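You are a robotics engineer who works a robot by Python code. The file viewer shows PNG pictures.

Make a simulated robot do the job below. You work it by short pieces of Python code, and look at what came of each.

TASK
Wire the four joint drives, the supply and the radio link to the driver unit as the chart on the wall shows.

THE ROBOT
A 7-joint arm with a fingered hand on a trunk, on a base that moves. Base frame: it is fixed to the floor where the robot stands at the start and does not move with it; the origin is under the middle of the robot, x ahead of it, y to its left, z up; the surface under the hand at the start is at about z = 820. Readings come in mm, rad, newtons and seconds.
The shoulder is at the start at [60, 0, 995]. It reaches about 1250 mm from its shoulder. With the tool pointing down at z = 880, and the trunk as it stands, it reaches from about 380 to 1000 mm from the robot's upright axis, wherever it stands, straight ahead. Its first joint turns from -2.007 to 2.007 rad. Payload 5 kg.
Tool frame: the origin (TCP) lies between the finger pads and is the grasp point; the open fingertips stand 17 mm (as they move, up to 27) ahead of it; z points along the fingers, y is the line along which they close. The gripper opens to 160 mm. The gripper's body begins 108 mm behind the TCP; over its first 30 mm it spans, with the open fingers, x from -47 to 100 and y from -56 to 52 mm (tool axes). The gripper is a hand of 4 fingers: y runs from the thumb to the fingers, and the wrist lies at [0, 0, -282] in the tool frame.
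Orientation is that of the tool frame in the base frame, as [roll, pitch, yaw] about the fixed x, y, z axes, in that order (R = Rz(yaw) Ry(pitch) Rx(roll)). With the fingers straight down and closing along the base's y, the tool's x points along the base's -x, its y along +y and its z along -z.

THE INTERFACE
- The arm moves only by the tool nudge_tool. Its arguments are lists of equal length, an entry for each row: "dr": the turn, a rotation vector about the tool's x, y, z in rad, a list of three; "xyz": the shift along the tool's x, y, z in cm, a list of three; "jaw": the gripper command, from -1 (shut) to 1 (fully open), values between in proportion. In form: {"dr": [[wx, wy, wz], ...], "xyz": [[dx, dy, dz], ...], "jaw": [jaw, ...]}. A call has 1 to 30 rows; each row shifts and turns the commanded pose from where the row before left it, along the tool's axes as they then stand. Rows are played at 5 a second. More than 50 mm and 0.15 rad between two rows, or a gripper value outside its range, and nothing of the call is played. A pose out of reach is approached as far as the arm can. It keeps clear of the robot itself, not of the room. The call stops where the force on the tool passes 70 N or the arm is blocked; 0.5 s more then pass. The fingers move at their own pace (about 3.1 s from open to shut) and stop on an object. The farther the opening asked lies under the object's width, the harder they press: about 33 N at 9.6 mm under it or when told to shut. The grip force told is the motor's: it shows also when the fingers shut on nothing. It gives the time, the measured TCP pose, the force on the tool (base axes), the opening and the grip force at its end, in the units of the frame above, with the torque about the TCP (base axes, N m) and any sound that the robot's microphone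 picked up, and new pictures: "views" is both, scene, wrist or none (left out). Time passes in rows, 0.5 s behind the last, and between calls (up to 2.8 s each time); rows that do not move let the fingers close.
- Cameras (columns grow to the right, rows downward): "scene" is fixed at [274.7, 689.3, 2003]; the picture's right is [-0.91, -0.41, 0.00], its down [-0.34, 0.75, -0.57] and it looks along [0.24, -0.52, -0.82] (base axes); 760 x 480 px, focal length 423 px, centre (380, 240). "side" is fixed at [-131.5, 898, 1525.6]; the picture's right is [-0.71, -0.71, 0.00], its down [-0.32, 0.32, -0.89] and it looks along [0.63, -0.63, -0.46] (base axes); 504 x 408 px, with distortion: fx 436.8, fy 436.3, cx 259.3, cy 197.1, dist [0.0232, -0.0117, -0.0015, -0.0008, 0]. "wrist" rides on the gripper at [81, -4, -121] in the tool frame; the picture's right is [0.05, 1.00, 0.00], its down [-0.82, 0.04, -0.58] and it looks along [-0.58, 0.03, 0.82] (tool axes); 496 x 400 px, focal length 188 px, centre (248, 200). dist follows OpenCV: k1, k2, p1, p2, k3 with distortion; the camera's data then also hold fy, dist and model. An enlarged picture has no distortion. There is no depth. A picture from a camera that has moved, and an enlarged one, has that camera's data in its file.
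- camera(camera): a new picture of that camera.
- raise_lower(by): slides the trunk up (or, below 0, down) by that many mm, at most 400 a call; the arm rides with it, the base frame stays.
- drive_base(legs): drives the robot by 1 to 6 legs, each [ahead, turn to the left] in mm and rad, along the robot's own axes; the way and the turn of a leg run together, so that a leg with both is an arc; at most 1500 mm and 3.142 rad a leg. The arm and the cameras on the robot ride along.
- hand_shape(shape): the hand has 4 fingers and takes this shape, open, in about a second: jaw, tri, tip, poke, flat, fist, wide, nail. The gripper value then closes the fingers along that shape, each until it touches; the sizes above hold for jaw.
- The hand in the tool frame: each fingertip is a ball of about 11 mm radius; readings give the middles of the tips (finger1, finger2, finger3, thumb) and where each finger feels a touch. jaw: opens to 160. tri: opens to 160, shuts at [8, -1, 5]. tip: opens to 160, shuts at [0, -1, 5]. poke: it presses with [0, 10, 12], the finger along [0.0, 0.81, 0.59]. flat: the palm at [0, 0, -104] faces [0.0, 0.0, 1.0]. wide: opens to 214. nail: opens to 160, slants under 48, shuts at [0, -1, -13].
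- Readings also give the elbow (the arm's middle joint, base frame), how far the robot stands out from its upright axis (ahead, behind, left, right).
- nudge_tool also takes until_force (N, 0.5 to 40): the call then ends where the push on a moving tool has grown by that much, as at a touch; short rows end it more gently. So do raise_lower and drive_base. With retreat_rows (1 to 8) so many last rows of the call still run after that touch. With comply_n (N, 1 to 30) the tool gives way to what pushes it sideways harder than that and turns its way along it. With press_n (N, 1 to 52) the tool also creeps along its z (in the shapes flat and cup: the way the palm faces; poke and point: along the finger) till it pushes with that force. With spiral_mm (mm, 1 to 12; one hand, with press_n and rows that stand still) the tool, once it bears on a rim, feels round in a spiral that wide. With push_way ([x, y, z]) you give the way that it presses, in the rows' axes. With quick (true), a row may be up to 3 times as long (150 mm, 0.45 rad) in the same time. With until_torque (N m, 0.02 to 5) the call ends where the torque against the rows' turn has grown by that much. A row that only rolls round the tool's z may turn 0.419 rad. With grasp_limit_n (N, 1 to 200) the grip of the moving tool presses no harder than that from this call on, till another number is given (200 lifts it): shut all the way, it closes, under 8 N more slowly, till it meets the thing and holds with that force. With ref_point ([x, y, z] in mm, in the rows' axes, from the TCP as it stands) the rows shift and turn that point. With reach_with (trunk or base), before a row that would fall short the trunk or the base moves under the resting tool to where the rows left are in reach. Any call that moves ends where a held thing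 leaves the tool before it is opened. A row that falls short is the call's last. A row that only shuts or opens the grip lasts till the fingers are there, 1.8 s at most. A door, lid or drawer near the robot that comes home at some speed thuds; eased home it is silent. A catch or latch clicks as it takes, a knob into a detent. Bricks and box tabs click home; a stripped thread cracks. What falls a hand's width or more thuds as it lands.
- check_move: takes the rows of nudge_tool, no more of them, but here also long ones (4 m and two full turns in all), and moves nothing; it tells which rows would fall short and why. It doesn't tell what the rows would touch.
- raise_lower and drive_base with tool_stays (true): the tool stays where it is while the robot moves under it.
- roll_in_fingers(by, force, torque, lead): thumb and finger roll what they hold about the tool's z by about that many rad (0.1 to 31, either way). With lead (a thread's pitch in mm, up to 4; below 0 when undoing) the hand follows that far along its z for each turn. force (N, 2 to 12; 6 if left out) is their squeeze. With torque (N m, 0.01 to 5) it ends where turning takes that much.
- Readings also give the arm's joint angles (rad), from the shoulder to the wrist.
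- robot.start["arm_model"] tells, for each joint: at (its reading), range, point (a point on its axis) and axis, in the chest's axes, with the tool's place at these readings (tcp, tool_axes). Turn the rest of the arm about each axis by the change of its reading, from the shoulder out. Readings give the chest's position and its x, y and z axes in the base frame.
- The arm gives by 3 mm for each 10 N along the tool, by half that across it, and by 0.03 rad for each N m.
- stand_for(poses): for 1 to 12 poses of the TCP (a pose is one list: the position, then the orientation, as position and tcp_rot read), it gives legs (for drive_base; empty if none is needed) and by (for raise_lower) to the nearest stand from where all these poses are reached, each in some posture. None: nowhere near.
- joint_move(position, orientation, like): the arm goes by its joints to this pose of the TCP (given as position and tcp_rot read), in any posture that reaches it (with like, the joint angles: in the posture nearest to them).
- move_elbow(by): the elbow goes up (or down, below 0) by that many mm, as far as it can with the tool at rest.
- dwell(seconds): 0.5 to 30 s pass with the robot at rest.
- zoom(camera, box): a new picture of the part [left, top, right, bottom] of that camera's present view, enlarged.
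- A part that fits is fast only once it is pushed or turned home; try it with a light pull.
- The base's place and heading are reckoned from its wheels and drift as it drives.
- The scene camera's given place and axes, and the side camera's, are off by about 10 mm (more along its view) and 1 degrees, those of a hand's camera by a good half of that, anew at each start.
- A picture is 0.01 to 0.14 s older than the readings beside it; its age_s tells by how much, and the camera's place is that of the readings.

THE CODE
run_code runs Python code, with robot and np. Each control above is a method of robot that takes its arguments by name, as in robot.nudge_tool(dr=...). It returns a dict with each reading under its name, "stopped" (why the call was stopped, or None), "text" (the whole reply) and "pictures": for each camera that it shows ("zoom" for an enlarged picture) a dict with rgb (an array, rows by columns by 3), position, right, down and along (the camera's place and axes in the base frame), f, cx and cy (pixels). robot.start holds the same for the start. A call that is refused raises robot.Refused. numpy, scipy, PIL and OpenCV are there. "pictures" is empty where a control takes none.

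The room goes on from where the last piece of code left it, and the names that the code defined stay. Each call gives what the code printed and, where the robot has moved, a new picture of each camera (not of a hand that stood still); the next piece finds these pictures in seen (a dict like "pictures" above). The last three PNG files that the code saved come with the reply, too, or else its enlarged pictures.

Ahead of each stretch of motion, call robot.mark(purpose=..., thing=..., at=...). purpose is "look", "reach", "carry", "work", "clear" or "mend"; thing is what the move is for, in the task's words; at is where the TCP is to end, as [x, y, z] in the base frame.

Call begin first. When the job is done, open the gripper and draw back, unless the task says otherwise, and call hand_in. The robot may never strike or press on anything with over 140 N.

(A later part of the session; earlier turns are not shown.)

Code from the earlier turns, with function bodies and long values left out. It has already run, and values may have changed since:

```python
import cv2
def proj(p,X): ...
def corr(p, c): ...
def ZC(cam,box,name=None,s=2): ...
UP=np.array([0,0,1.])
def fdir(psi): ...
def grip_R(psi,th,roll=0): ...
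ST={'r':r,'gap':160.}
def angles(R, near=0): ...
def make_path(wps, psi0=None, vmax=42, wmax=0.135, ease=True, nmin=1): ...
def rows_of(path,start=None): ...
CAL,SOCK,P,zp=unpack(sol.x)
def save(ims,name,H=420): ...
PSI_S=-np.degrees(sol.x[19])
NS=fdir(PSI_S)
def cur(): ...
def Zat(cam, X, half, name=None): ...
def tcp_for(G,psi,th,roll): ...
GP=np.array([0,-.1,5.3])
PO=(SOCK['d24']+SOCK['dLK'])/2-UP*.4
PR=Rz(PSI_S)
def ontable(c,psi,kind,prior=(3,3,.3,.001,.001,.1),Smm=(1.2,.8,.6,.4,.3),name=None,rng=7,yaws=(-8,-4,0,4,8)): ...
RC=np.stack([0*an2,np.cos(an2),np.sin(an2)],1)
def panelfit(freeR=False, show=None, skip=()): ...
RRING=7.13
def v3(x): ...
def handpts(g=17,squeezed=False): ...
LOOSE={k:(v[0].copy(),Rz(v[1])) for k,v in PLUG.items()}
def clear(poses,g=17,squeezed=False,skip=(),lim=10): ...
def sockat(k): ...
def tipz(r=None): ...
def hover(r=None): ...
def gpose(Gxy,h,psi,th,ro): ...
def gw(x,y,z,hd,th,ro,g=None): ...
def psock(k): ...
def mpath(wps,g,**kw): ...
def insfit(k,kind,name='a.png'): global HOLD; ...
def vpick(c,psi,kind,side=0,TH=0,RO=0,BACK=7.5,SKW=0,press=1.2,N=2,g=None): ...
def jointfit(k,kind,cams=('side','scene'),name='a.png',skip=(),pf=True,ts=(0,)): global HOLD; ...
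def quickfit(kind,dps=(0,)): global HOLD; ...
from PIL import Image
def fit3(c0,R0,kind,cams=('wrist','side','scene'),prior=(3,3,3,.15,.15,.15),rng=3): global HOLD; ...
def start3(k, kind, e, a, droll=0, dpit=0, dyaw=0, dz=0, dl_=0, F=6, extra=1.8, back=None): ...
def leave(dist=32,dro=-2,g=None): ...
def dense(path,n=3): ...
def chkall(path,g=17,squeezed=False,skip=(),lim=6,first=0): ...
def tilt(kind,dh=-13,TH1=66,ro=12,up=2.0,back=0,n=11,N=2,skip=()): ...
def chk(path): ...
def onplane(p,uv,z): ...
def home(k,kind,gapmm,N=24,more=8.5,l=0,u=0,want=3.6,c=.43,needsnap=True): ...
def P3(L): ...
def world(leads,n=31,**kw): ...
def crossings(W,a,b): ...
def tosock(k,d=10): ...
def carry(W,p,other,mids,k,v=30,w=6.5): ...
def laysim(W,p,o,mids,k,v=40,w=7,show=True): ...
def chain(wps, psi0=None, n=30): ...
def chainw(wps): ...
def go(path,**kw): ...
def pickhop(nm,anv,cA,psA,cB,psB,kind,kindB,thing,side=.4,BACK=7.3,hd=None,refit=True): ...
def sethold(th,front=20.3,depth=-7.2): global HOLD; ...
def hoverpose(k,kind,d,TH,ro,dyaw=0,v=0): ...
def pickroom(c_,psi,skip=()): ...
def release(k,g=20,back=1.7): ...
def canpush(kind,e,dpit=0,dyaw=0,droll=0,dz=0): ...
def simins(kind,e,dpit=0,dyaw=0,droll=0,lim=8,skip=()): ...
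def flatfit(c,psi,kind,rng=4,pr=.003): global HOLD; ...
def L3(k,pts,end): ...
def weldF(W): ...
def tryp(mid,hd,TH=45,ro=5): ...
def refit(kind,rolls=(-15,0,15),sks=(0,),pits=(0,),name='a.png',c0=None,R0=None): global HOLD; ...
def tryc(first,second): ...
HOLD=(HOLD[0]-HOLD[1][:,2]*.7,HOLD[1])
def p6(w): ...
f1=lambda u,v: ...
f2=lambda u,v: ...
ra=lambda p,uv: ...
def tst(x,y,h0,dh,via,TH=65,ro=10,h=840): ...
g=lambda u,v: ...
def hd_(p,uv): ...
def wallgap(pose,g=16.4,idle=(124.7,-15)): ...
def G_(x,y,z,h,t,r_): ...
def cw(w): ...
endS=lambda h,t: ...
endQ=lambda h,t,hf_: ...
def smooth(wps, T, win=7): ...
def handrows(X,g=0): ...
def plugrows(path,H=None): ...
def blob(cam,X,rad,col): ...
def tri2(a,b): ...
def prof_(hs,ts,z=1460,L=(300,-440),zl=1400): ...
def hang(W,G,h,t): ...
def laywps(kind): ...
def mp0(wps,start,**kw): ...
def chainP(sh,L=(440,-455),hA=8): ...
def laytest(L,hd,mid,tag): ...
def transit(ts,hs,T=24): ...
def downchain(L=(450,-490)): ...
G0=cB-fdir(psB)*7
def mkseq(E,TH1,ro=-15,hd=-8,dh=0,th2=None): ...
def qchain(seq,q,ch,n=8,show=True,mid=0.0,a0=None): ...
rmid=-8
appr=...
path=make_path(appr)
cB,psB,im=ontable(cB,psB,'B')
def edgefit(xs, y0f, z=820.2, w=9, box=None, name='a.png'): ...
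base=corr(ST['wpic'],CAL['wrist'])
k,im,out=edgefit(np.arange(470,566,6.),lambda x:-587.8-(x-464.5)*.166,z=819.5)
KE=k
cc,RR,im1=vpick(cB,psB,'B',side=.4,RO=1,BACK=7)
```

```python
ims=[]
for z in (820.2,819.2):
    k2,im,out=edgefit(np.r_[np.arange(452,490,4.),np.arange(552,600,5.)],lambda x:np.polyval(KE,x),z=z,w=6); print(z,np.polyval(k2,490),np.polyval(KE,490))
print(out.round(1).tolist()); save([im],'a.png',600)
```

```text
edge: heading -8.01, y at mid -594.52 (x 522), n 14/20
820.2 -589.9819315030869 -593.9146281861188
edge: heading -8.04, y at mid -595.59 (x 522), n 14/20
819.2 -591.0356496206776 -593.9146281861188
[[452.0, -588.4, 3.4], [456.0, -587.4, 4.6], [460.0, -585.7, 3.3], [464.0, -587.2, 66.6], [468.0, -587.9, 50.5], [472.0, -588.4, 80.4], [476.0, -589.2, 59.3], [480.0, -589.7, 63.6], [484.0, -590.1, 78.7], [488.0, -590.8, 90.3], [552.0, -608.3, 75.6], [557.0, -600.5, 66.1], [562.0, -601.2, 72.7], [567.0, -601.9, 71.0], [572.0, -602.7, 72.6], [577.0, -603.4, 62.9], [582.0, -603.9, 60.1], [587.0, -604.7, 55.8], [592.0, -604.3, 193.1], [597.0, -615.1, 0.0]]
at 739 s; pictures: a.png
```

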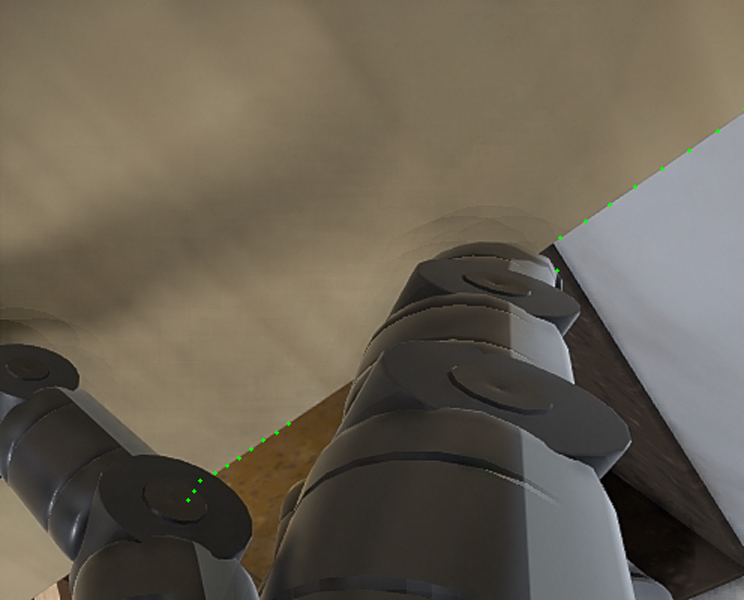

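```python
G,hd,TH,RO0,hfin=ST['G']; hdE=-8.1; roE=-23; eL=np.cross(UP,fdir(hdE)); E0=np.array([490,-592.4,0.])
A=E0+eL*2.2; A[2]=G[2]; n=7; w=np.r_[.3,np.ones(n-1),.65,.15]; fr=np.cumsum(w)/w.sum(); lift=27
hs=np.r_[hfin+(lift-hfin)*.5,hfin+(lift-hfin)*.88,np.full(n-3,lift),lift-2,lift-4.5,lift-7]
ros=RO0+(roE-RO0)*np.clip((fr-.2)/.8,0,1)
path=[(*gpose(G,hfin+2.6,hd,TH,RO0),5)]+[(*gpose(G+(A-G)*f_,h,hd+(hdE-hd)*f_,TH,r_),5) for f_,h,r_ in zip(fr,hs,ros)]
path+=[(*gpose(A,h,hdE,TH,roE),5) for h in (16.5,13.6,13.6)]
def benchclear(poses,g=12,squeezed=False,lim=4,E=None):
    nm,X0,r_=handpts(g,squeezed); out={}; E=E0 if E is None else E
    for P_,R_ in poses:
        X=P_+X0@R_.T; q=np.stack([-(X-E)@eL,X[:,2]-820.2],1); d=np.linalg.norm(np.maximum(q,0),axis=1)+np.minimum(q.max(1),0)-r_
        for n_ in set(nm[d<lim]): out[n_]=min(out.get(n_,99),round(float(d[nm==n_].min()),1))
    return out
for q_ in path: print(benchclear([q_[:2]]),end=' ')
print(clear([q_[:2] for q_ in path],g=12,skip=('table','Ba'),lim=15)); print(chk(path), hfin)
rw=rows_of(path,ST['cmd']); print(np.linalg.norm(rw['dr'],axis=1).round(3),np.linalg.norm(rw['xyz'],axis=1).round(1))
```

```text
{np.str_('tnail'): -0.4, np.str_('ftip'): 2.7, np.str_('ttip'): 1.6} {} {} {} {} {} {} {} {} {} {} {np.str_('ftip'): 3.8} {np.str_('ftip'): 3.8} {}
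every row is in reach 10.999424733370436
[0.    0.027 0.09  0.111 0.116 0.116 0.116 0.116 0.076 0.017 0.    0.    0.   ] [0.3 0.7 1.8 1.7 1.7 1.7 1.7 1.7 1.1 0.4 0.4 0.3 0. ]
at 739 s; pictures: scene, wrist, side
```

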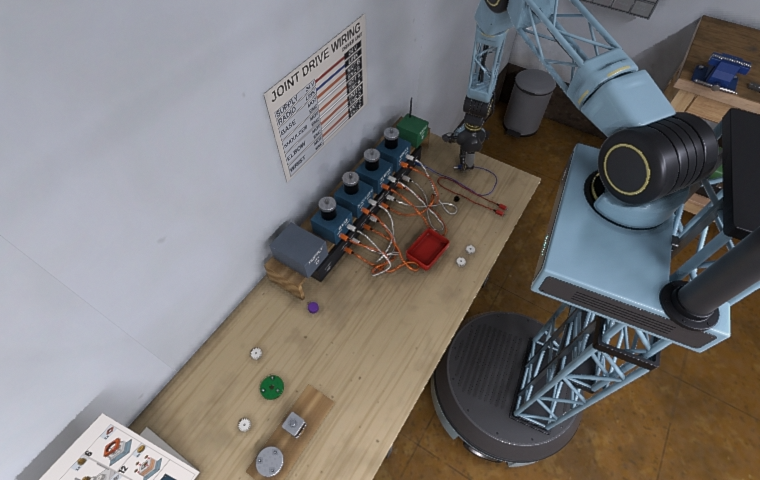

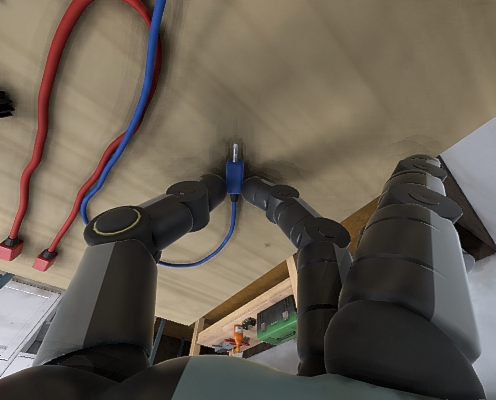

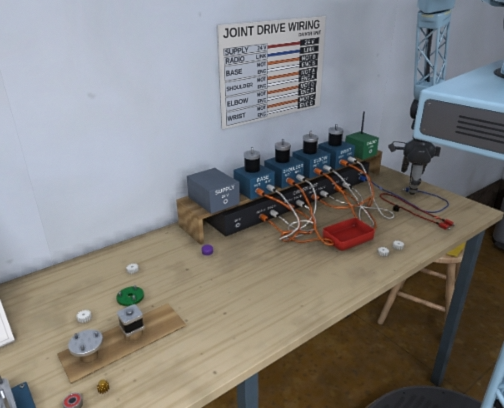

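```python
print(cur()[0],ST['cmd'][0],ST['r']['position'],ST['G'])
```

```text
[ 451.2647 -475.7633  837.9132] [ 450.9787 -476.7167  836.5004] [450.1, -476.0, 839.1] (array([ 450.9752, -476.7101,  825.6027]), np.float64(28.512181423846886), 0, 1, np.float64(10.999424733370436))
at 739 s; pictures: none, as the robot has not moved
```

```python
path=path[:-3]+[(*gpose(A,h,hdE,TH,roE),5) for h in (15.6,12.4,12.4)]
robot.mark(purpose='carry',thing='second plug of the blue lead: to the bench edge to seat the pinch',at=path[-1][0].round().tolist())
r=go(path); tipz(); ST['G']=(A,hdE,0,roE,12.4)
c1,R1=refit('B',rolls=(-12,0,12))
k3,im,out=edgefit(np.arange(528,600,5.),lambda x:E0[1]-(x-490)*.142,z=819.1,w=7); save([im],'b.png',500)
print('plug centre inside the edge by',(c1[1]-np.polyval(k3,c1[0]))*np.cos(np.radians(8)))
```

```text
13 rows: every row is in reach
t 742.3 P [ 490.  -591.7  839.2] ang [ -7.9  -0.3 -23.4] F [0.1, 0.8, 3.6] T [0.04, 0.0, -0.02] gap 11.1 grip 1.7 stop None
    fingertips: [[30.2, 115.3, -5.9], [0.2, 14.3, 5.7], [-30.6, 116.1, -8.8], [0.3, -19.0, 4.5]]
    touch: [-, [-0.8, 5.4, 7.4], -, [0.4, -8.3, 5.4]]
    joint angles: [0.833, 1.593, -0.429, 0.918, 0.815, 1.133, 0.272]
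    elbow: [372.8, -378.4, 1412.9]
    joints allow a turn about the tool's z of: [2.793, -3.84]
    off aim [ 0.99  0.42 -0.5 ] [0.37 0.02 0.26]
   tip heights f1 -23.6 f2 5.8 f3 -21.2 thumb 20.1
score 0.66 [ 499.4 -587.1  826.3] [-8.7  0.7 23. ] th 0.2 skew -1.0   over top: finger -0.6 thumb 1.7 | from front: 20.4 21.0
edge: heading -8.12, y at mid -602.66 (x 563), n 11/15
plug centre inside the edge by 6.429502718840375
at 742 s; pictures: scene, wrist, side, a.png, b.png
```

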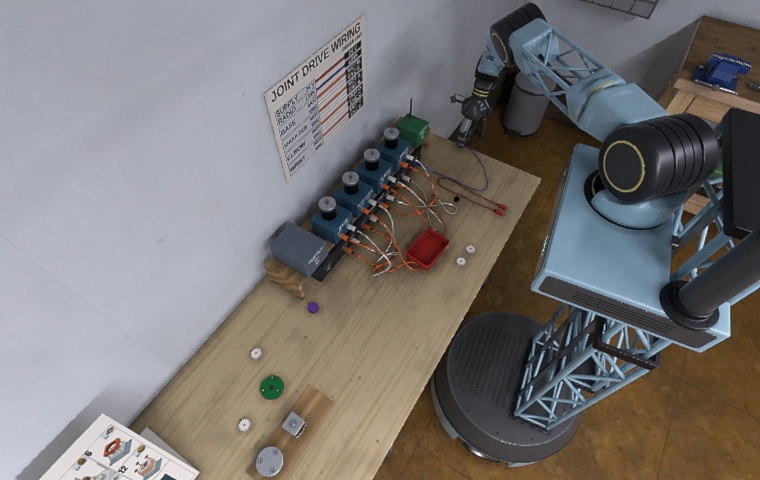

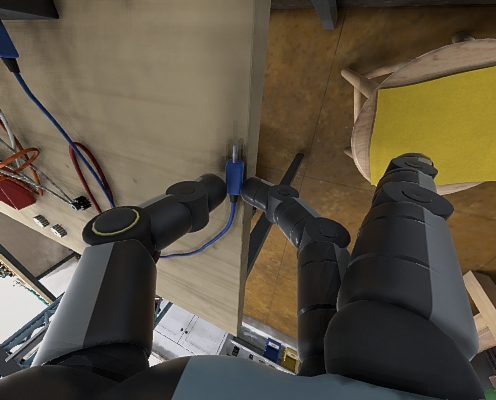

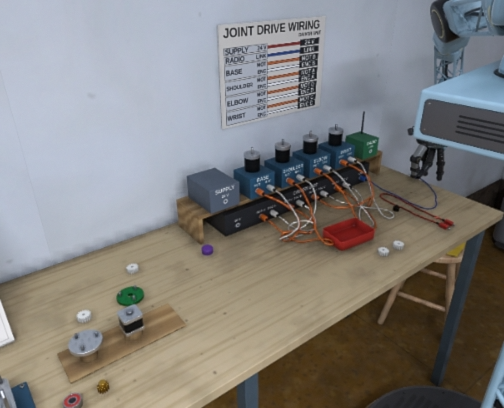

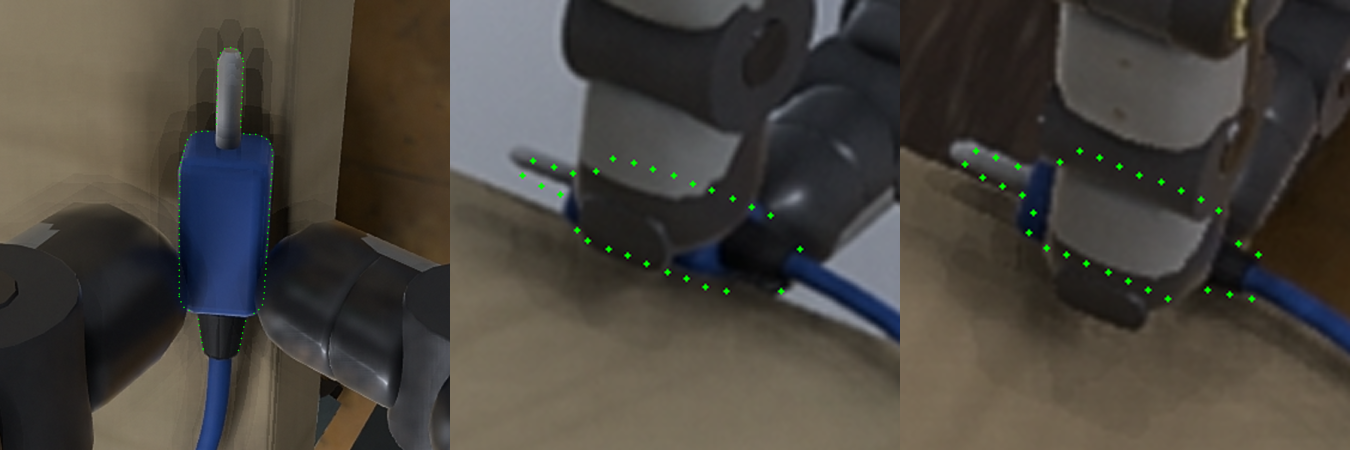

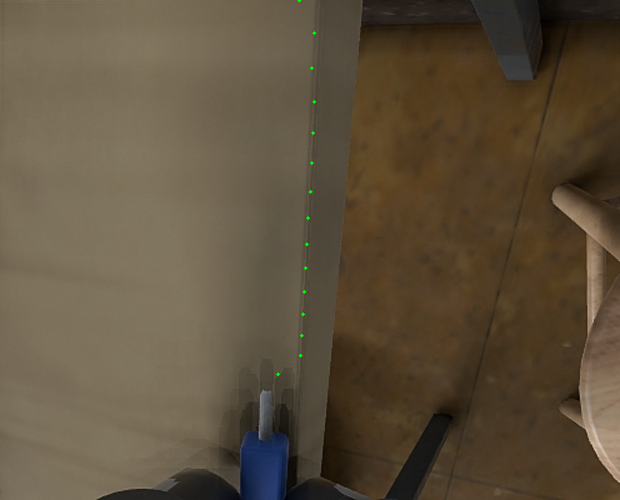

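```python
P0,R0=ST['cmd']; robot.mark(purpose='work',thing='second plug of the blue lead: seat the pinch deeper',at=(P0-eL*3.4+R0[:,2]*6.6).round().tolist())
path=[(P0-eL*a+UP*b+R0[:,2]*c,R0,5) for a,b,c in ((1.5,.8,0),(3.4,.7,0),(3.4,0,2),(3.4,0,4.4),(3.4,0,6.5),(3.4,0,6.5))]
r=go(path); tipz(); Gc=path[-1][0]+R0@GP; ST['G']=(Gc,hdE,0,roE,Gc[2]-820.2)
c1,R1=refit('B',rolls=(-12,0,12),c0=c1-eL*3.4,R0=R1)
k3,im,out=edgefit(np.arange(528,600,5.),lambda x:E0[1]-(x-490)*.142,z=819.1,w=4)
print('plug centre inside the edge by',(c1[1]-np.polyval(k3,c1[0]))*np.cos(np.radians(8)),hover())
```

```text
6 rows: every row is in reach
t 743.7 P [ 491.2 -591.9  832.3] ang [ -7.9  -0.3 -23.4] F [0.1, 0.8, 3.5] T [0.02, 0.01, -0.03] gap 11.8 grip 2.4 stop None
    fingertips: [[30.2, 115.3, -5.9], [0.0, 13.2, 6.4], [-30.6, 116.1, -8.8], [0.1, -20.5, 3.6]]
    touch: [-, [0.4, 5.5, 7.4], -, [-0.3, -8.4, 3.3]]
    joint angles: [0.838, 1.607, -0.428, 0.901, 0.813, 1.133, 0.276]
    elbow: [372.8, -379.6, 1403.5]
    joints allow a turn about the tool's z of: [2.793, -3.84]
    off aim [ 1.74  1.59 -1.22] [0.43 0.05 0.17]
   tip heights f1 -30.4 f2 -1.1 f3 -28.0 thumb 14.9
score 0.65 [ 500.  -589.3  827. ] [-10.4   0.6  19. ] th -0.5 skew -2.4   over top: finger -9.5 thumb -4.9 | from front: 20.3 21.6
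edge: heading -8.16, y at mid -602.25 (x 563), n 11/15
plug centre inside the edge by 3.8678475926177533 [0.4, 0.6]
at 744 s; pictures: scene, wrist, side, a.png
```

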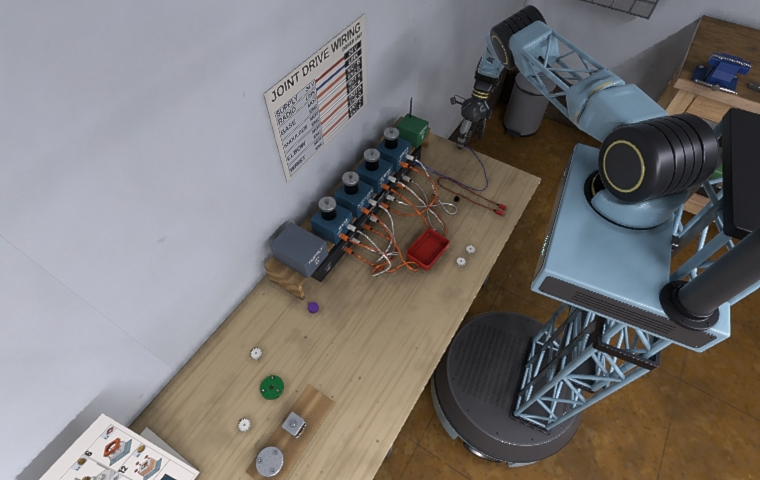

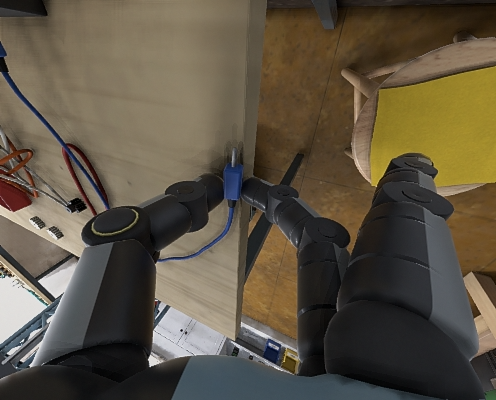

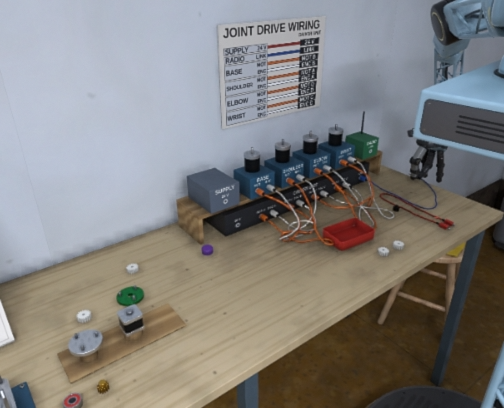

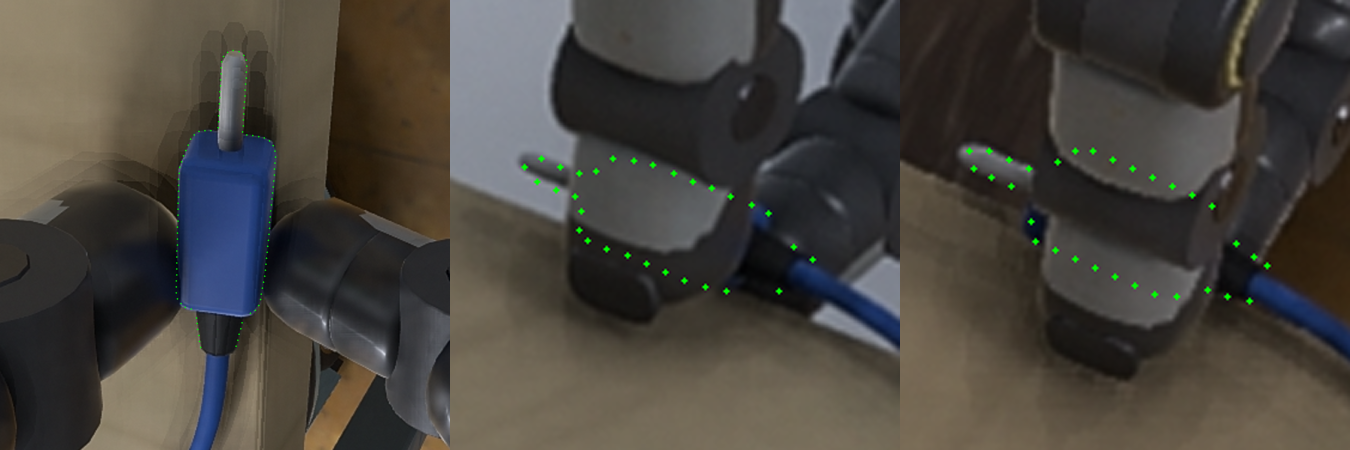

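```python
Gc=ST['G'][0]; h0=ST['G'][4]; print(h0)
for TH in (0,15,30,45,60): print(TH,benchclear([(gpose(Gc,h0+1.0+1.1-1.0,hdE,TH,roE))],lim=5,E=np.array([490,-592.0+1.5,0])))
S=psock('RAD'); print(S)
for TH,ro in ((40,0),(40,10),(46,0),(46,10),(53,0),(53,10),(46,-8)):
    Gs=S-NS*19.5; pose=(tcp_for(Gs,PSI_S,TH,ro),grip_R(PSI_S,TH,ro))
    seq=[gw(Gc[0],Gc[1],827.5,hdE,30,roE,5),gw(Gc[0],Gc[1],827.5,hdE,TH+12,roE,5),gw(505,-545,885,-8,TH+6,-10,5),gw(*(Gs-NS*26),PSI_S,TH,ro,5),gw(*(Gs+NS*9),PSI_S,TH,ro,5)]
    print(TH,ro,clear([pose],g=10,squeezed=True,lim=12),clear([pose],g=20,lim=8),cw(seq)[:60])
```

```text
6.4167184525591665
0 {np.str_('tnail'): 2.4, np.str_('ttip'): 2.9}
15 {np.str_('tnail'): 1.1, np.str_('ttip'): 2.9}
30 {np.str_('tnail'): 0.8, np.str_('ttip'): 2.8}
45 {np.str_('tnail'): 1.3, np.str_('ttip'): 2.7}
60 {np.str_('tnail'): 2.7, np.str_('ttip'): 2.6}
[ 614.4169 -444.9553  938.4643]
40 0 {'radio/tnail': 5.1, 'radio/ftip': 8.7, 'radio/ttip': 7.7} {'radio/tnail': 5.1, 'radio/ttip': 7.7} every row is in reach
40 10 {'radio/tnail': 5.1, 'radio/ftip': 8.7, 'radio/ttip': 7.7} {'radio/tnail': 5.1, 'radio/ttip': 7.7} every row is in reach
46 0 {'radio/tnail': 4.7, 'radio/ftip': 8.7, 'radio/ttip': 7.7} {'radio/tnail': 4.7, 'radio/ttip': 7.7} every row is in reach
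46 10 {'radio/tnail': 4.7, 'radio/ftip': 8.7, 'radio/ttip': 7.7} {'radio/tnail': 4.7, 'radio/ttip': 7.7} every row is in reach
53 0 {'radio/tnail': 4.3, 'radio/ftip': 8.6, 'radio/ttip': 7.8} {'radio/tnail': 4.3, 'radio/ttip': 7.8} every row is in reach
53 10 {'radio/tnail': 4.3, 'radio/ftip': 8.6, 'radio/ttip': 7.8} {'radio/tnail': 4.3, 'radio/ttip': 7.8} every row is in reach
46 -8 {'radio/tnail': 4.7, 'radio/ftip': 8.7, 'radio/ttip': 7.7} {'radio/tnail': 4.7, 'radio/ttip': 7.7} every row is in reach
at 744 s; pictures: scene, wrist, side
```

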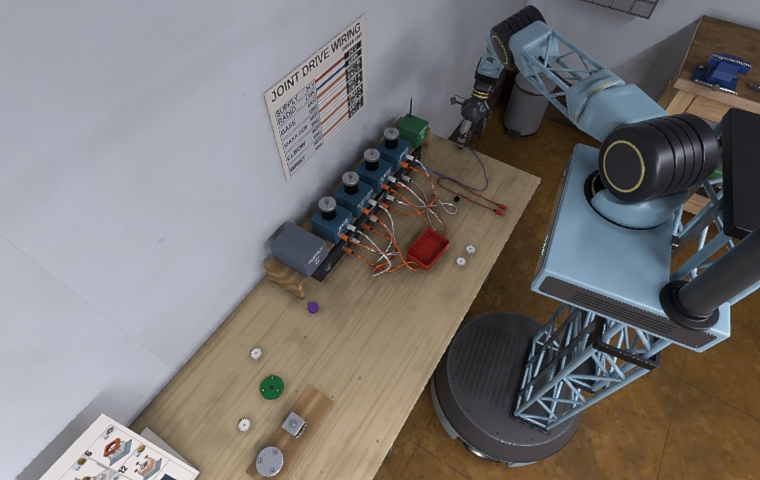

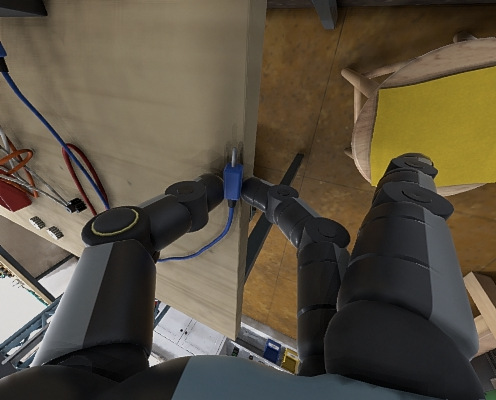

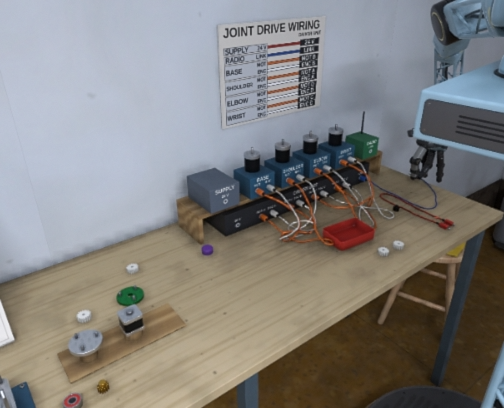

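```python
robot.mark(purpose='work',thing='second plug of the blue lead: tilt the hand about the pinch',at=gpose(Gc,7.4,hdE,58,roE)[0].round().tolist())
cc,RR=tilt('B',dh=0,TH1=58,ro=roE,up=1.0,N=1.8,n=10,skip=('table','Ba'))
c1,R1=refit('B',rolls=(-10,0,10),pits=(-5,0,5),name='b.png')
```

```text
{} {}
11 rows: every row is in reach
t 746.2 P [ 486.2 -591.7  830.8] ang [ -8.1  57.6 -23.3] F [0.0, 0.6, -0.6] T [-0.03, 0.0, 0.02] gap 10.6 grip 2.0 stop None
    fingertips: [[30.2, 115.3, -5.9], [0.1, 14.0, 5.6], [-30.6, 116.1, -8.8], [0.0, -19.3, 3.8]]
    touch: [-, [-0.4, 5.9, 5.2], -, [-0.1, -7.3, 2.9]]
    joint angles: [1.395, 1.611, 0.164, 1.311, 1.468, 0.897, -0.833]
    elbow: [147.1, -489.3, 1401.2]
    joints allow a turn about the tool's z of: [3.84, -2.618]
    off aim [ 1.3   0.57 -0.89] [0.23 0.18 0.04]
   tip heights f1 -10.0 f2 0.9 f3 -56.1 thumb 14.8
quick: score 0.65 th_eff 46.3   over top: finger -7.9 thumb -6.6 | from front: 20.7 22.5
plug [ 499.5 -592.3  829.1] [-13.3 -10.7  24.4] th_eff 45.9 skew -0.5   over top: finger -7.6 thumb -6.5 | from front: 20.8 22.6
score 0.65 [ 500.4 -591.9  827.9] [-13.7 -11.2  23.9] th 45.3 skew -0.6   over top: finger -6.2 thumb -4.8 | from front: 21.3 23.1
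at 746 s; pictures: scene, wrist, side, a.png, b.png
```

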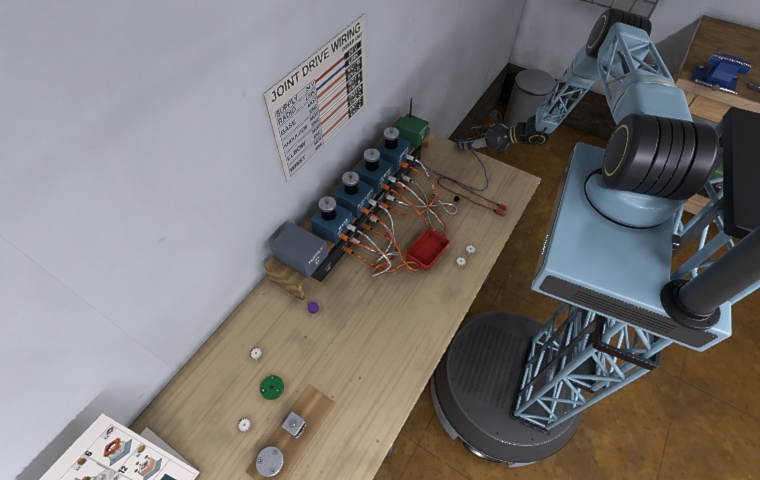

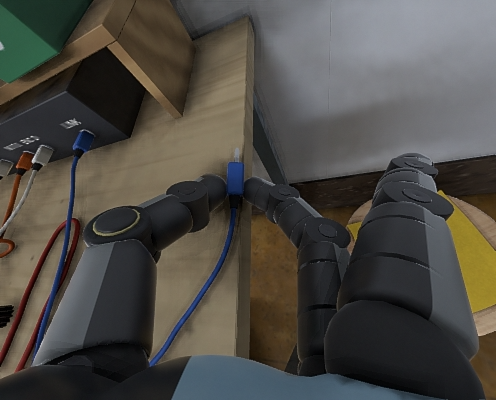

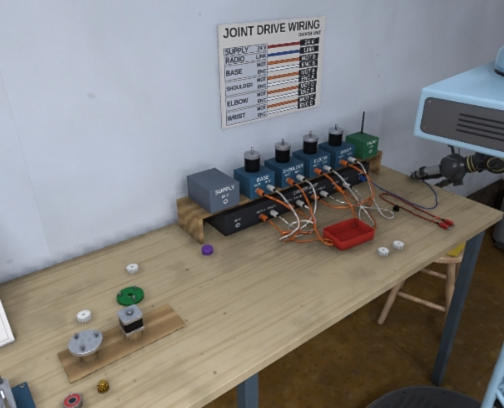

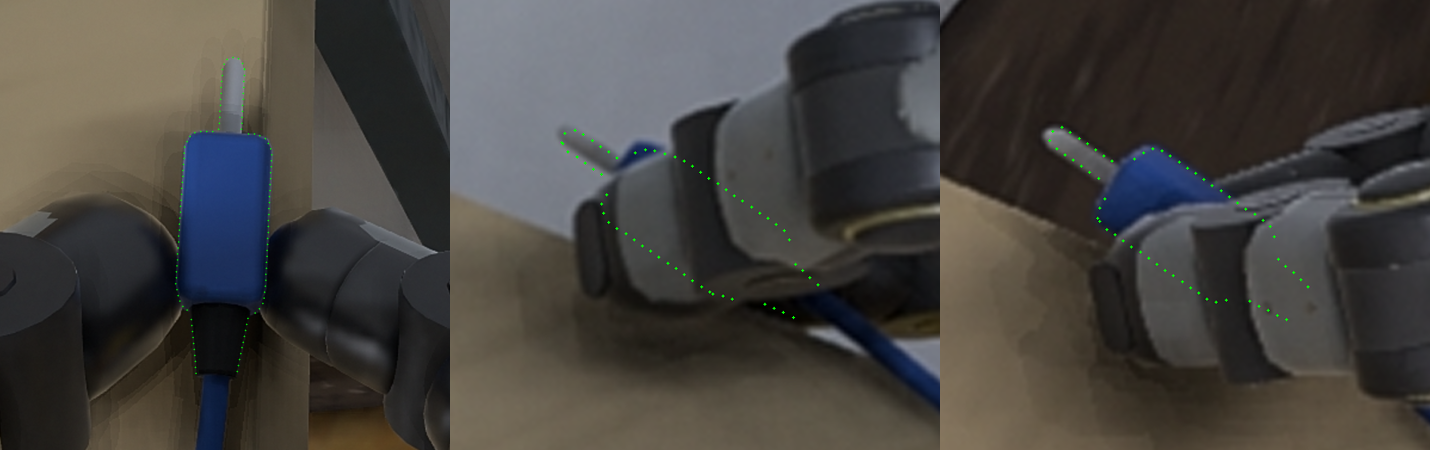

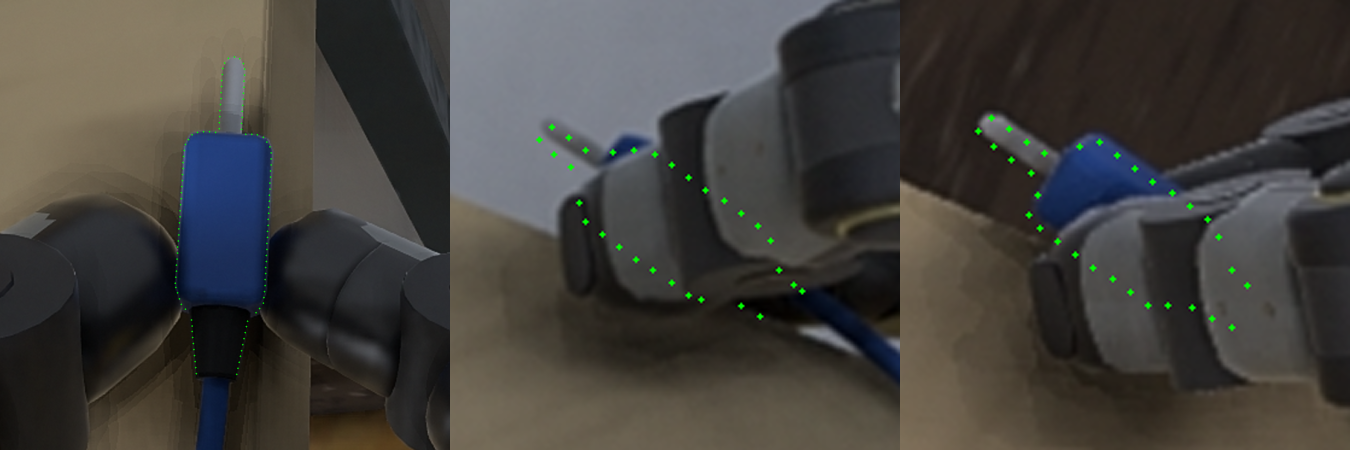

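```python
cc,RR,ims=fit3(cc,RR,'B',rng=0)
hv=hoverpose('RAD','B',10,46,6,0); print(hv)
A=cur(); a_=angles(A[1])
path=[(A[0]+UP*1.5,A[1],0)]+mpath([(A[0]+UP*22+eL*6,a_[0],a_[1]-1,a_[2]+3,0),gw(528,-520,905,-8,51,-6,0),(hv[0]-NS*16-eL*6-UP*2,hv[1],hv[2],hv[3]-1,0),hv],0)
chkall(path,g=10,squeezed=True,skip=('table','Ba'),lim=12); print(chk(path)); print(benchclear([q_[:2] for q_ in dense(path)],squeezed=True,lim=5))
```

```text
plug [ 499.5 -592.3  829. ] [-13.4 -10.8  24.4] th_eff 45.8 skew -0.5   over top: finger -7.5 thumb -6.4 | from front: 20.8 22.6
(array([ 566.2737, -433.9317,  941.2568]), np.float64(-7.829956312629747), np.float64(46.00000000001831), np.float64(5.999999999946737), 0)
9 rows {} {}
every row is in reach
{np.str_('tnail'): 2.6, np.str_('ftip'): 2.6, np.str_('ttip'): 2.7}
at 746 s; pictures: scene, wrist, side, 2563_zoom.png, 2564_zoom.png, 2565_zoom.png
```

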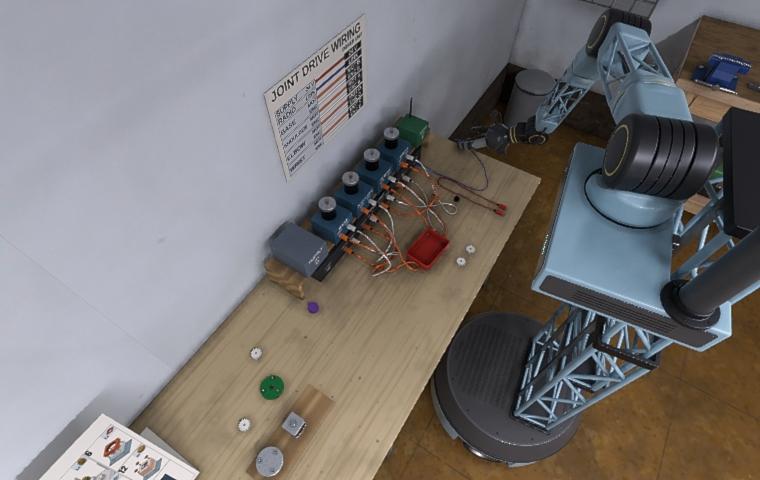

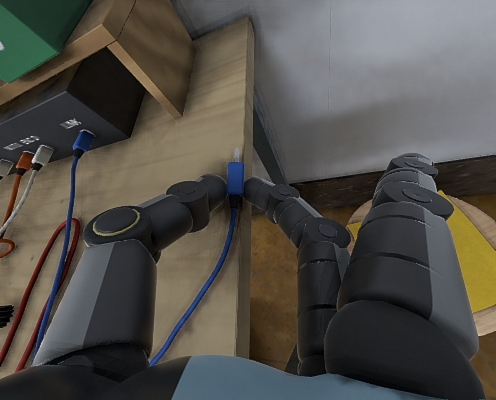

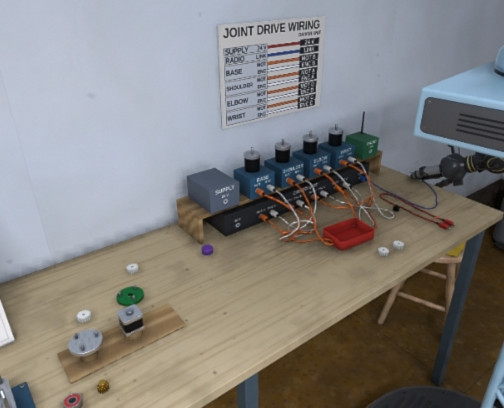

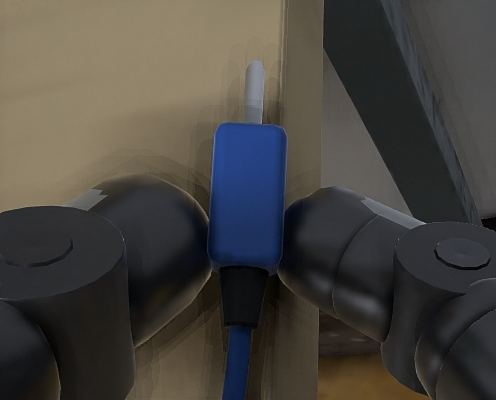

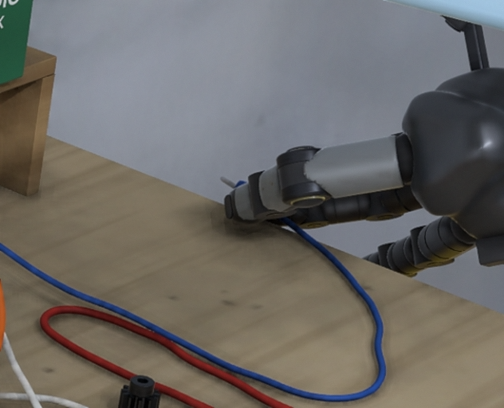

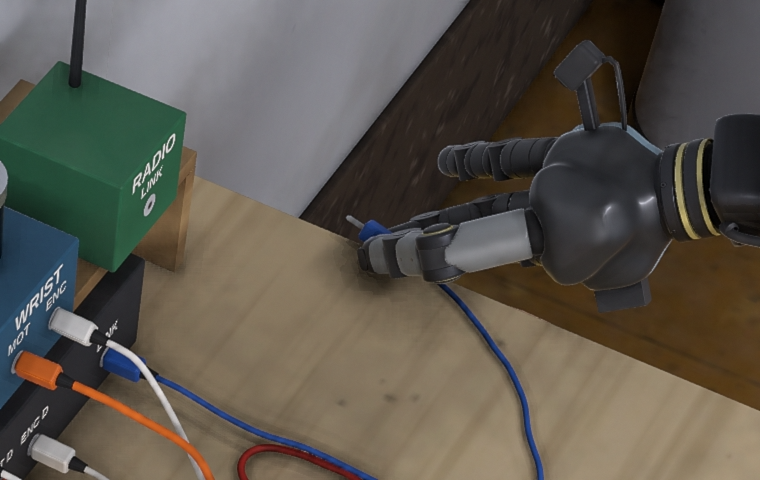

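```python
bc=benchclear([q_[:2] for q_ in dense(path)],squeezed=False,lim=15); print(bc)
assert bc.get('f3',99)>6 and bc.get('f1',99)>6
robot.mark(purpose='carry',thing='second plug of the blue lead to RADIO LINK',at=hv[0].round().tolist())
r=go(path,grasp_limit_n=10); LOOSE.pop('Ba',None)
panelfit(); quickfit('B',dps=(-6,0,6)); e,a=jointfit('RAD','B',pf=False)
```

```text
{np.str_('tDIP'): 13.6, np.str_('tnail'): 2.6, np.str_('ftip'): 2.6, np.str_('ttip'): 2.7}
9 rows: every row is in reach
t 748.4 P [ 566.8 -433.1  941.2] ang [-7.6 45.7  6. ] F [1.4, 0.9, 0.1] T [0.0, 0.02, 0.01] gap 8.9 grip 10.0 stop None
    fingertips: [[30.1, 102.4, 1.7], [0.4, 13.3, 6.4], [-30.0, 95.1, 3.0], [0.4, -16.0, 4.4]]
    touch: [-, [-0.2, 6.2, 5.7], -, [-0.5, -6.4, 4.0]]
    joint angles: [1.058, 1.22, 0.18, 1.991, 2.56, 0.75, -1.96]
    elbow: [295.7, -415.6, 1591.9]
    joints allow a turn about the tool's z of: [5.585, -2.443]
    off aim [-0.13  0.2   0.92] [-0.03  0.07  0.09]
panel shift [-0.52 -3.74 -0.08] turn [ 0.   -0.02 -0.04] R 7.13 RAD:48/0.01
quick: score 0.61 th_eff 43.8   over top: finger -7.5 thumb -6.5 | from front: 21.3 22.1
pts [129, 13, 60] th_eff 45.0 skew 1.1   over top: finger -9.2 thumb -8.4 | from front: 20.7 21.6
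RAD pin tip: in -10.26 left 4.86 up 3.21 | yaw 1.3 pitch(up) 0.8
at 748 s; pictures: scene, wrist, side, a.png
```

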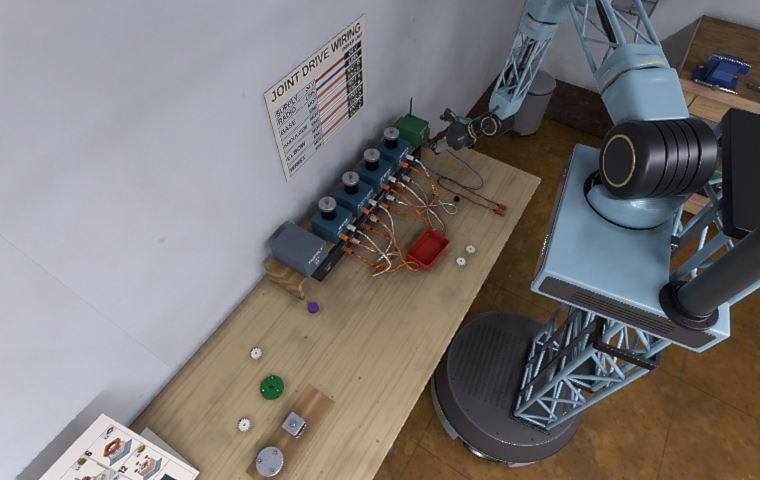

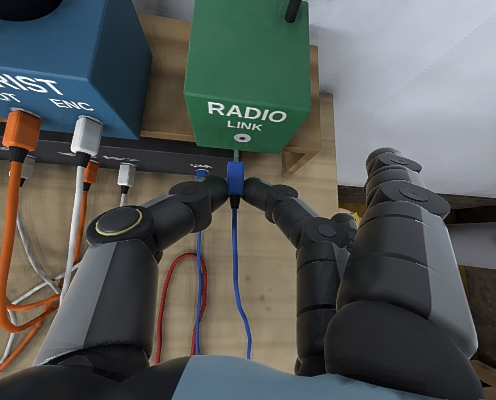

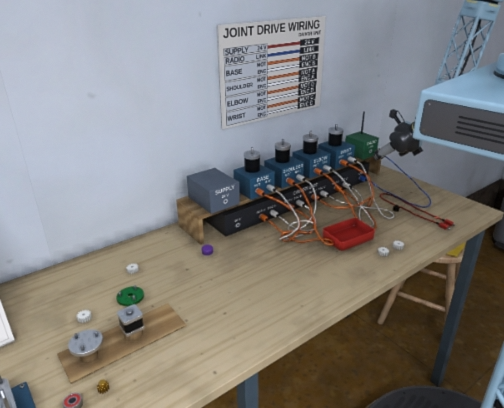

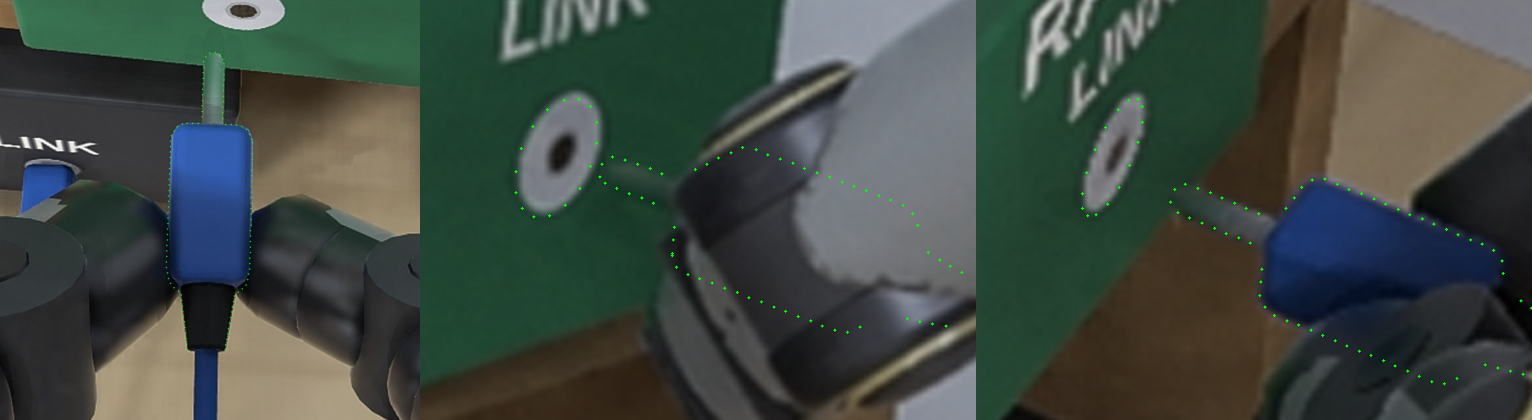

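```python
simins('B',e,0,-1)
robot.mark(purpose='carry',thing='blue plug into RADIO LINK',at=sockat('RAD'))
r=start3('RAD','B',e,a,dpit=-.5,dyaw=-1); g_=insfit('RAD','B')
```

```text
[-8.7 45.9  6. ] squeezed {'radio/tnail': 6.2} open {'radio/tnail': 6.1} True
t 750.3 P [ 581.8 -440.1  938. ] ang [-8.4 45.1  5.7] F [-6.2, 0.7, -1.0] T [-0.01, -0.01, -0.03] gap 8.9 grip 9.9 stop None
    fingertips: [[30.1, 102.4, 1.7], [0.4, 13.3, 6.4], [-30.0, 95.1, 3.0], [-0.3, -16.9, 2.5]]
    touch: [-, [0.0, 6.7, 5.5], -, [-0.4, -7.4, 4.3]]
    joint angles: [1.037, 1.227, 0.185, 1.951, 2.588, 0.712, -1.944]
    elbow: [304.8, -413.1, 1592.2]
    joints allow a turn about the tool's z of: [5.585, -2.443]
    F panel [-6.2 -0.2 -1. ]
panel shift [-1.  -3.   0.3] turn [0. 0. 0.] R 7.13 
Traceback (most recent call last):
  File "code20", line 68, in fitplug
    C=contour(p,cc,RR,DD,step=max(2,sc*.6)); d,wg=edges(p,C,max(2,S*sc),kind)
  File "code53", line 15, in cont2
    C=keep(p,c,R,D,step); return C[C[:,0]!=1]
  File "code33", line 4, in contour
    C=_contour(p,c,R,D,step); e=proj(p,c-R[:,0]*30)-proj(p,c); e/=np.linalg.norm(e)
  File "code20", line 17, in contour
    ps=parts(D); uv=[proj(p,c+x@R.T) for x in ps]; H=[ConvexHull(u) for u in uv]; out=[]
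                                                      ~~~~~~~~~~^^^
ValueError: Points cannot contain NaN
at 750 s; pictures: scene, wrist, side, 2580_zoom.png
```

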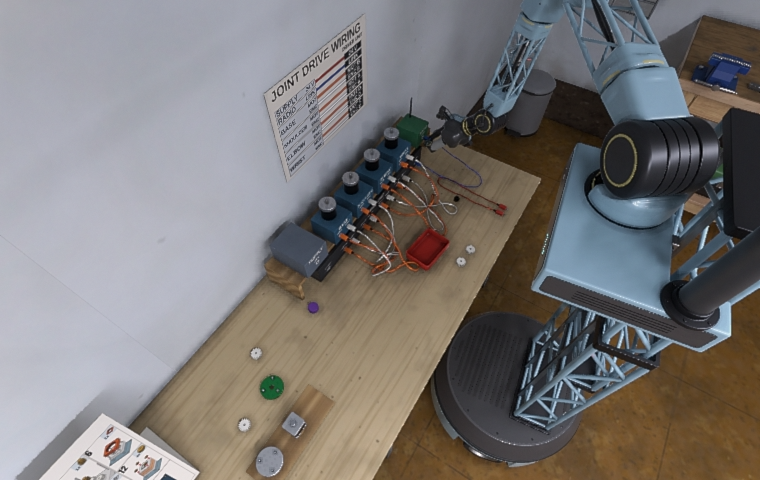

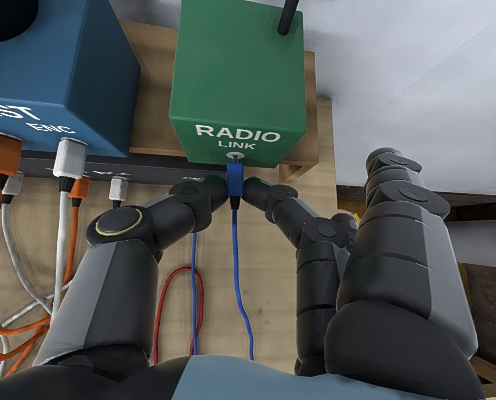

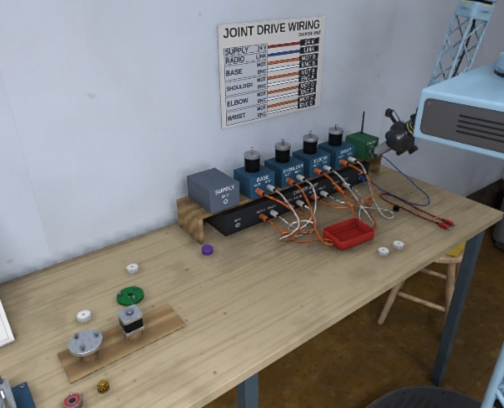

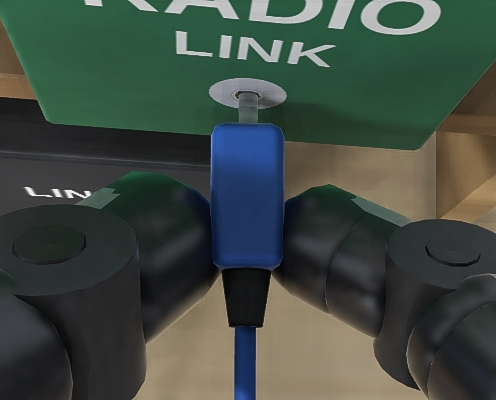

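```python
_pf=panelfit
def nopan(*a,**k): pass
ST['pan']=(PO+PR@np.array([-.52,-3.74,-.08]),PR); panelfit=nopan
print(HOLD[0]); g_=insfit('RAD','B')
p=Zat('wrist',psock('RAD'),22); im=cv2.resize(p['rgb'],None,fx=2,fy=2,interpolation=cv2.INTER_CUBIC)
for X in proj(p,psock('RAD')+RC[::2]@PR.T*RRING): cv2.circle(im,(int(X[0]*2),int(X[1]*2)),1,(255,0,0),-1)
save([im],'b.png',600)
```

```text
[ 7.3742 -0.3075  9.1949]
RAD body to face 7.09 mm | yaw 0.9 pitch(up) 0.8 tool c [ 7.04 -0.3   8.87]
   over top: finger -10.1 thumb -7.2 | from front: 20.4 21.0
at 750 s; pictures: a.png, b.png
```

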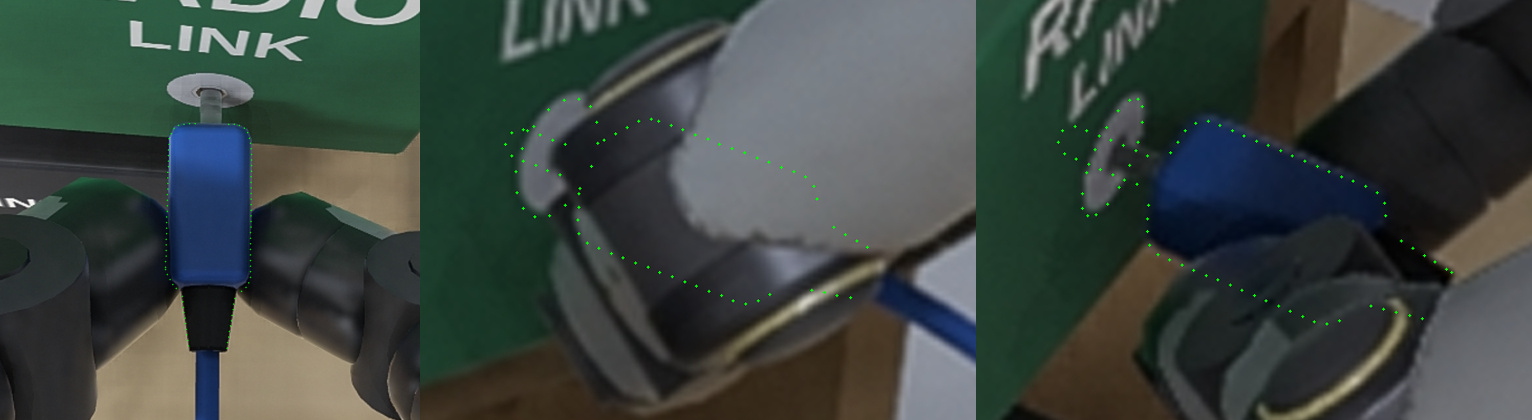

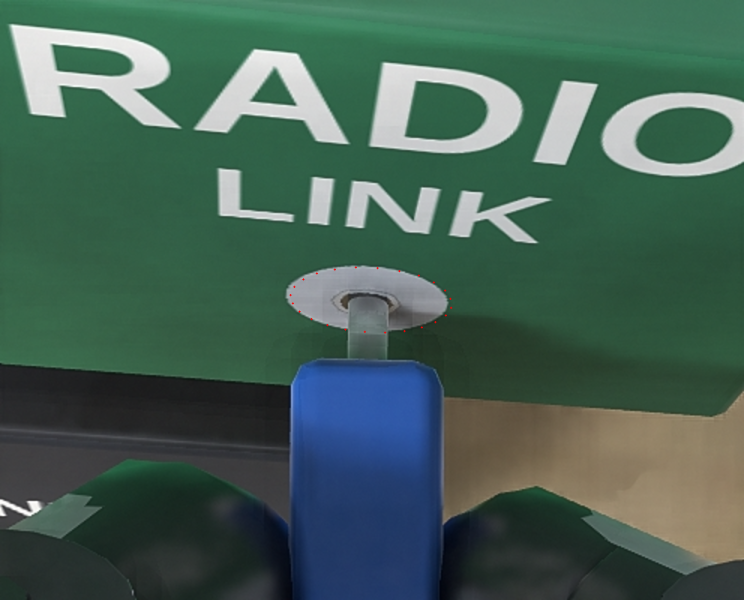

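```python
ST['unroll']=0; ST['gopen']=20
ok=home('RAD','B',g_,N=23,more=6.2,c=.53); print(ok)
```

```text
t 752.1 P [ 590.4 -441.6  939.5] ang [-8.4 44.7  5.6] F [-16.1, 4.2, 0.5] T [0.03, 0.06, -0.04] gap 9.0 grip 22.6 stop None
    fingertips: [[29.8, 94.0, 4.0], [0.4, 13.3, 6.4], [-30.2, 94.8, 4.6], [0.2, -16.3, 2.4]]
    touch: [-, [0.5, 6.3, 5.0], -, [0.0, -7.0, 2.8]]
    joint angles: [1.025, 1.229, 0.187, 1.936, 2.595, 0.696, -1.936]
    elbow: [312.3, -411.0, 1595.1]
    joints allow a turn about the tool's z of: [5.585, -2.618]
    heard: snap
    F panel [-16.5   2.    0.5]
RAD body to face 0.16 mm | yaw -1.9 pitch(up) 0.7 tool c [7.09 0.89 6.87]
   over top: finger -13.0 thumb -6.7 | from front: 18.3 20.5
t 753.4 back 10.7 pull [1.6 0.3 2.5] []
RAD body to face 0.41 mm | yaw 0.3 pitch(up) 0.8 tool c [7.34 0.08 8.42]
t 754.7 back 0.9 pull [4.5 1.  3.4] []
RAD body to face 0.49 mm | yaw 0.5 pitch(up) 1.2 tool c [ 7.5  -0.02  8.48]
held 4.5 N; let go 19.8 ['BE', 'BM', 'EE', 'EM', 'RAD', 'SE', 'SM', 'WE', 'WM', 'dEA', 'dEB', 'dEC', 'dED', 'dLK', 'dMA', 'dMB', 'dMC', 'dMD']
True
at 757 s; pictures: scene, wrist, side, a.png, b.png
```

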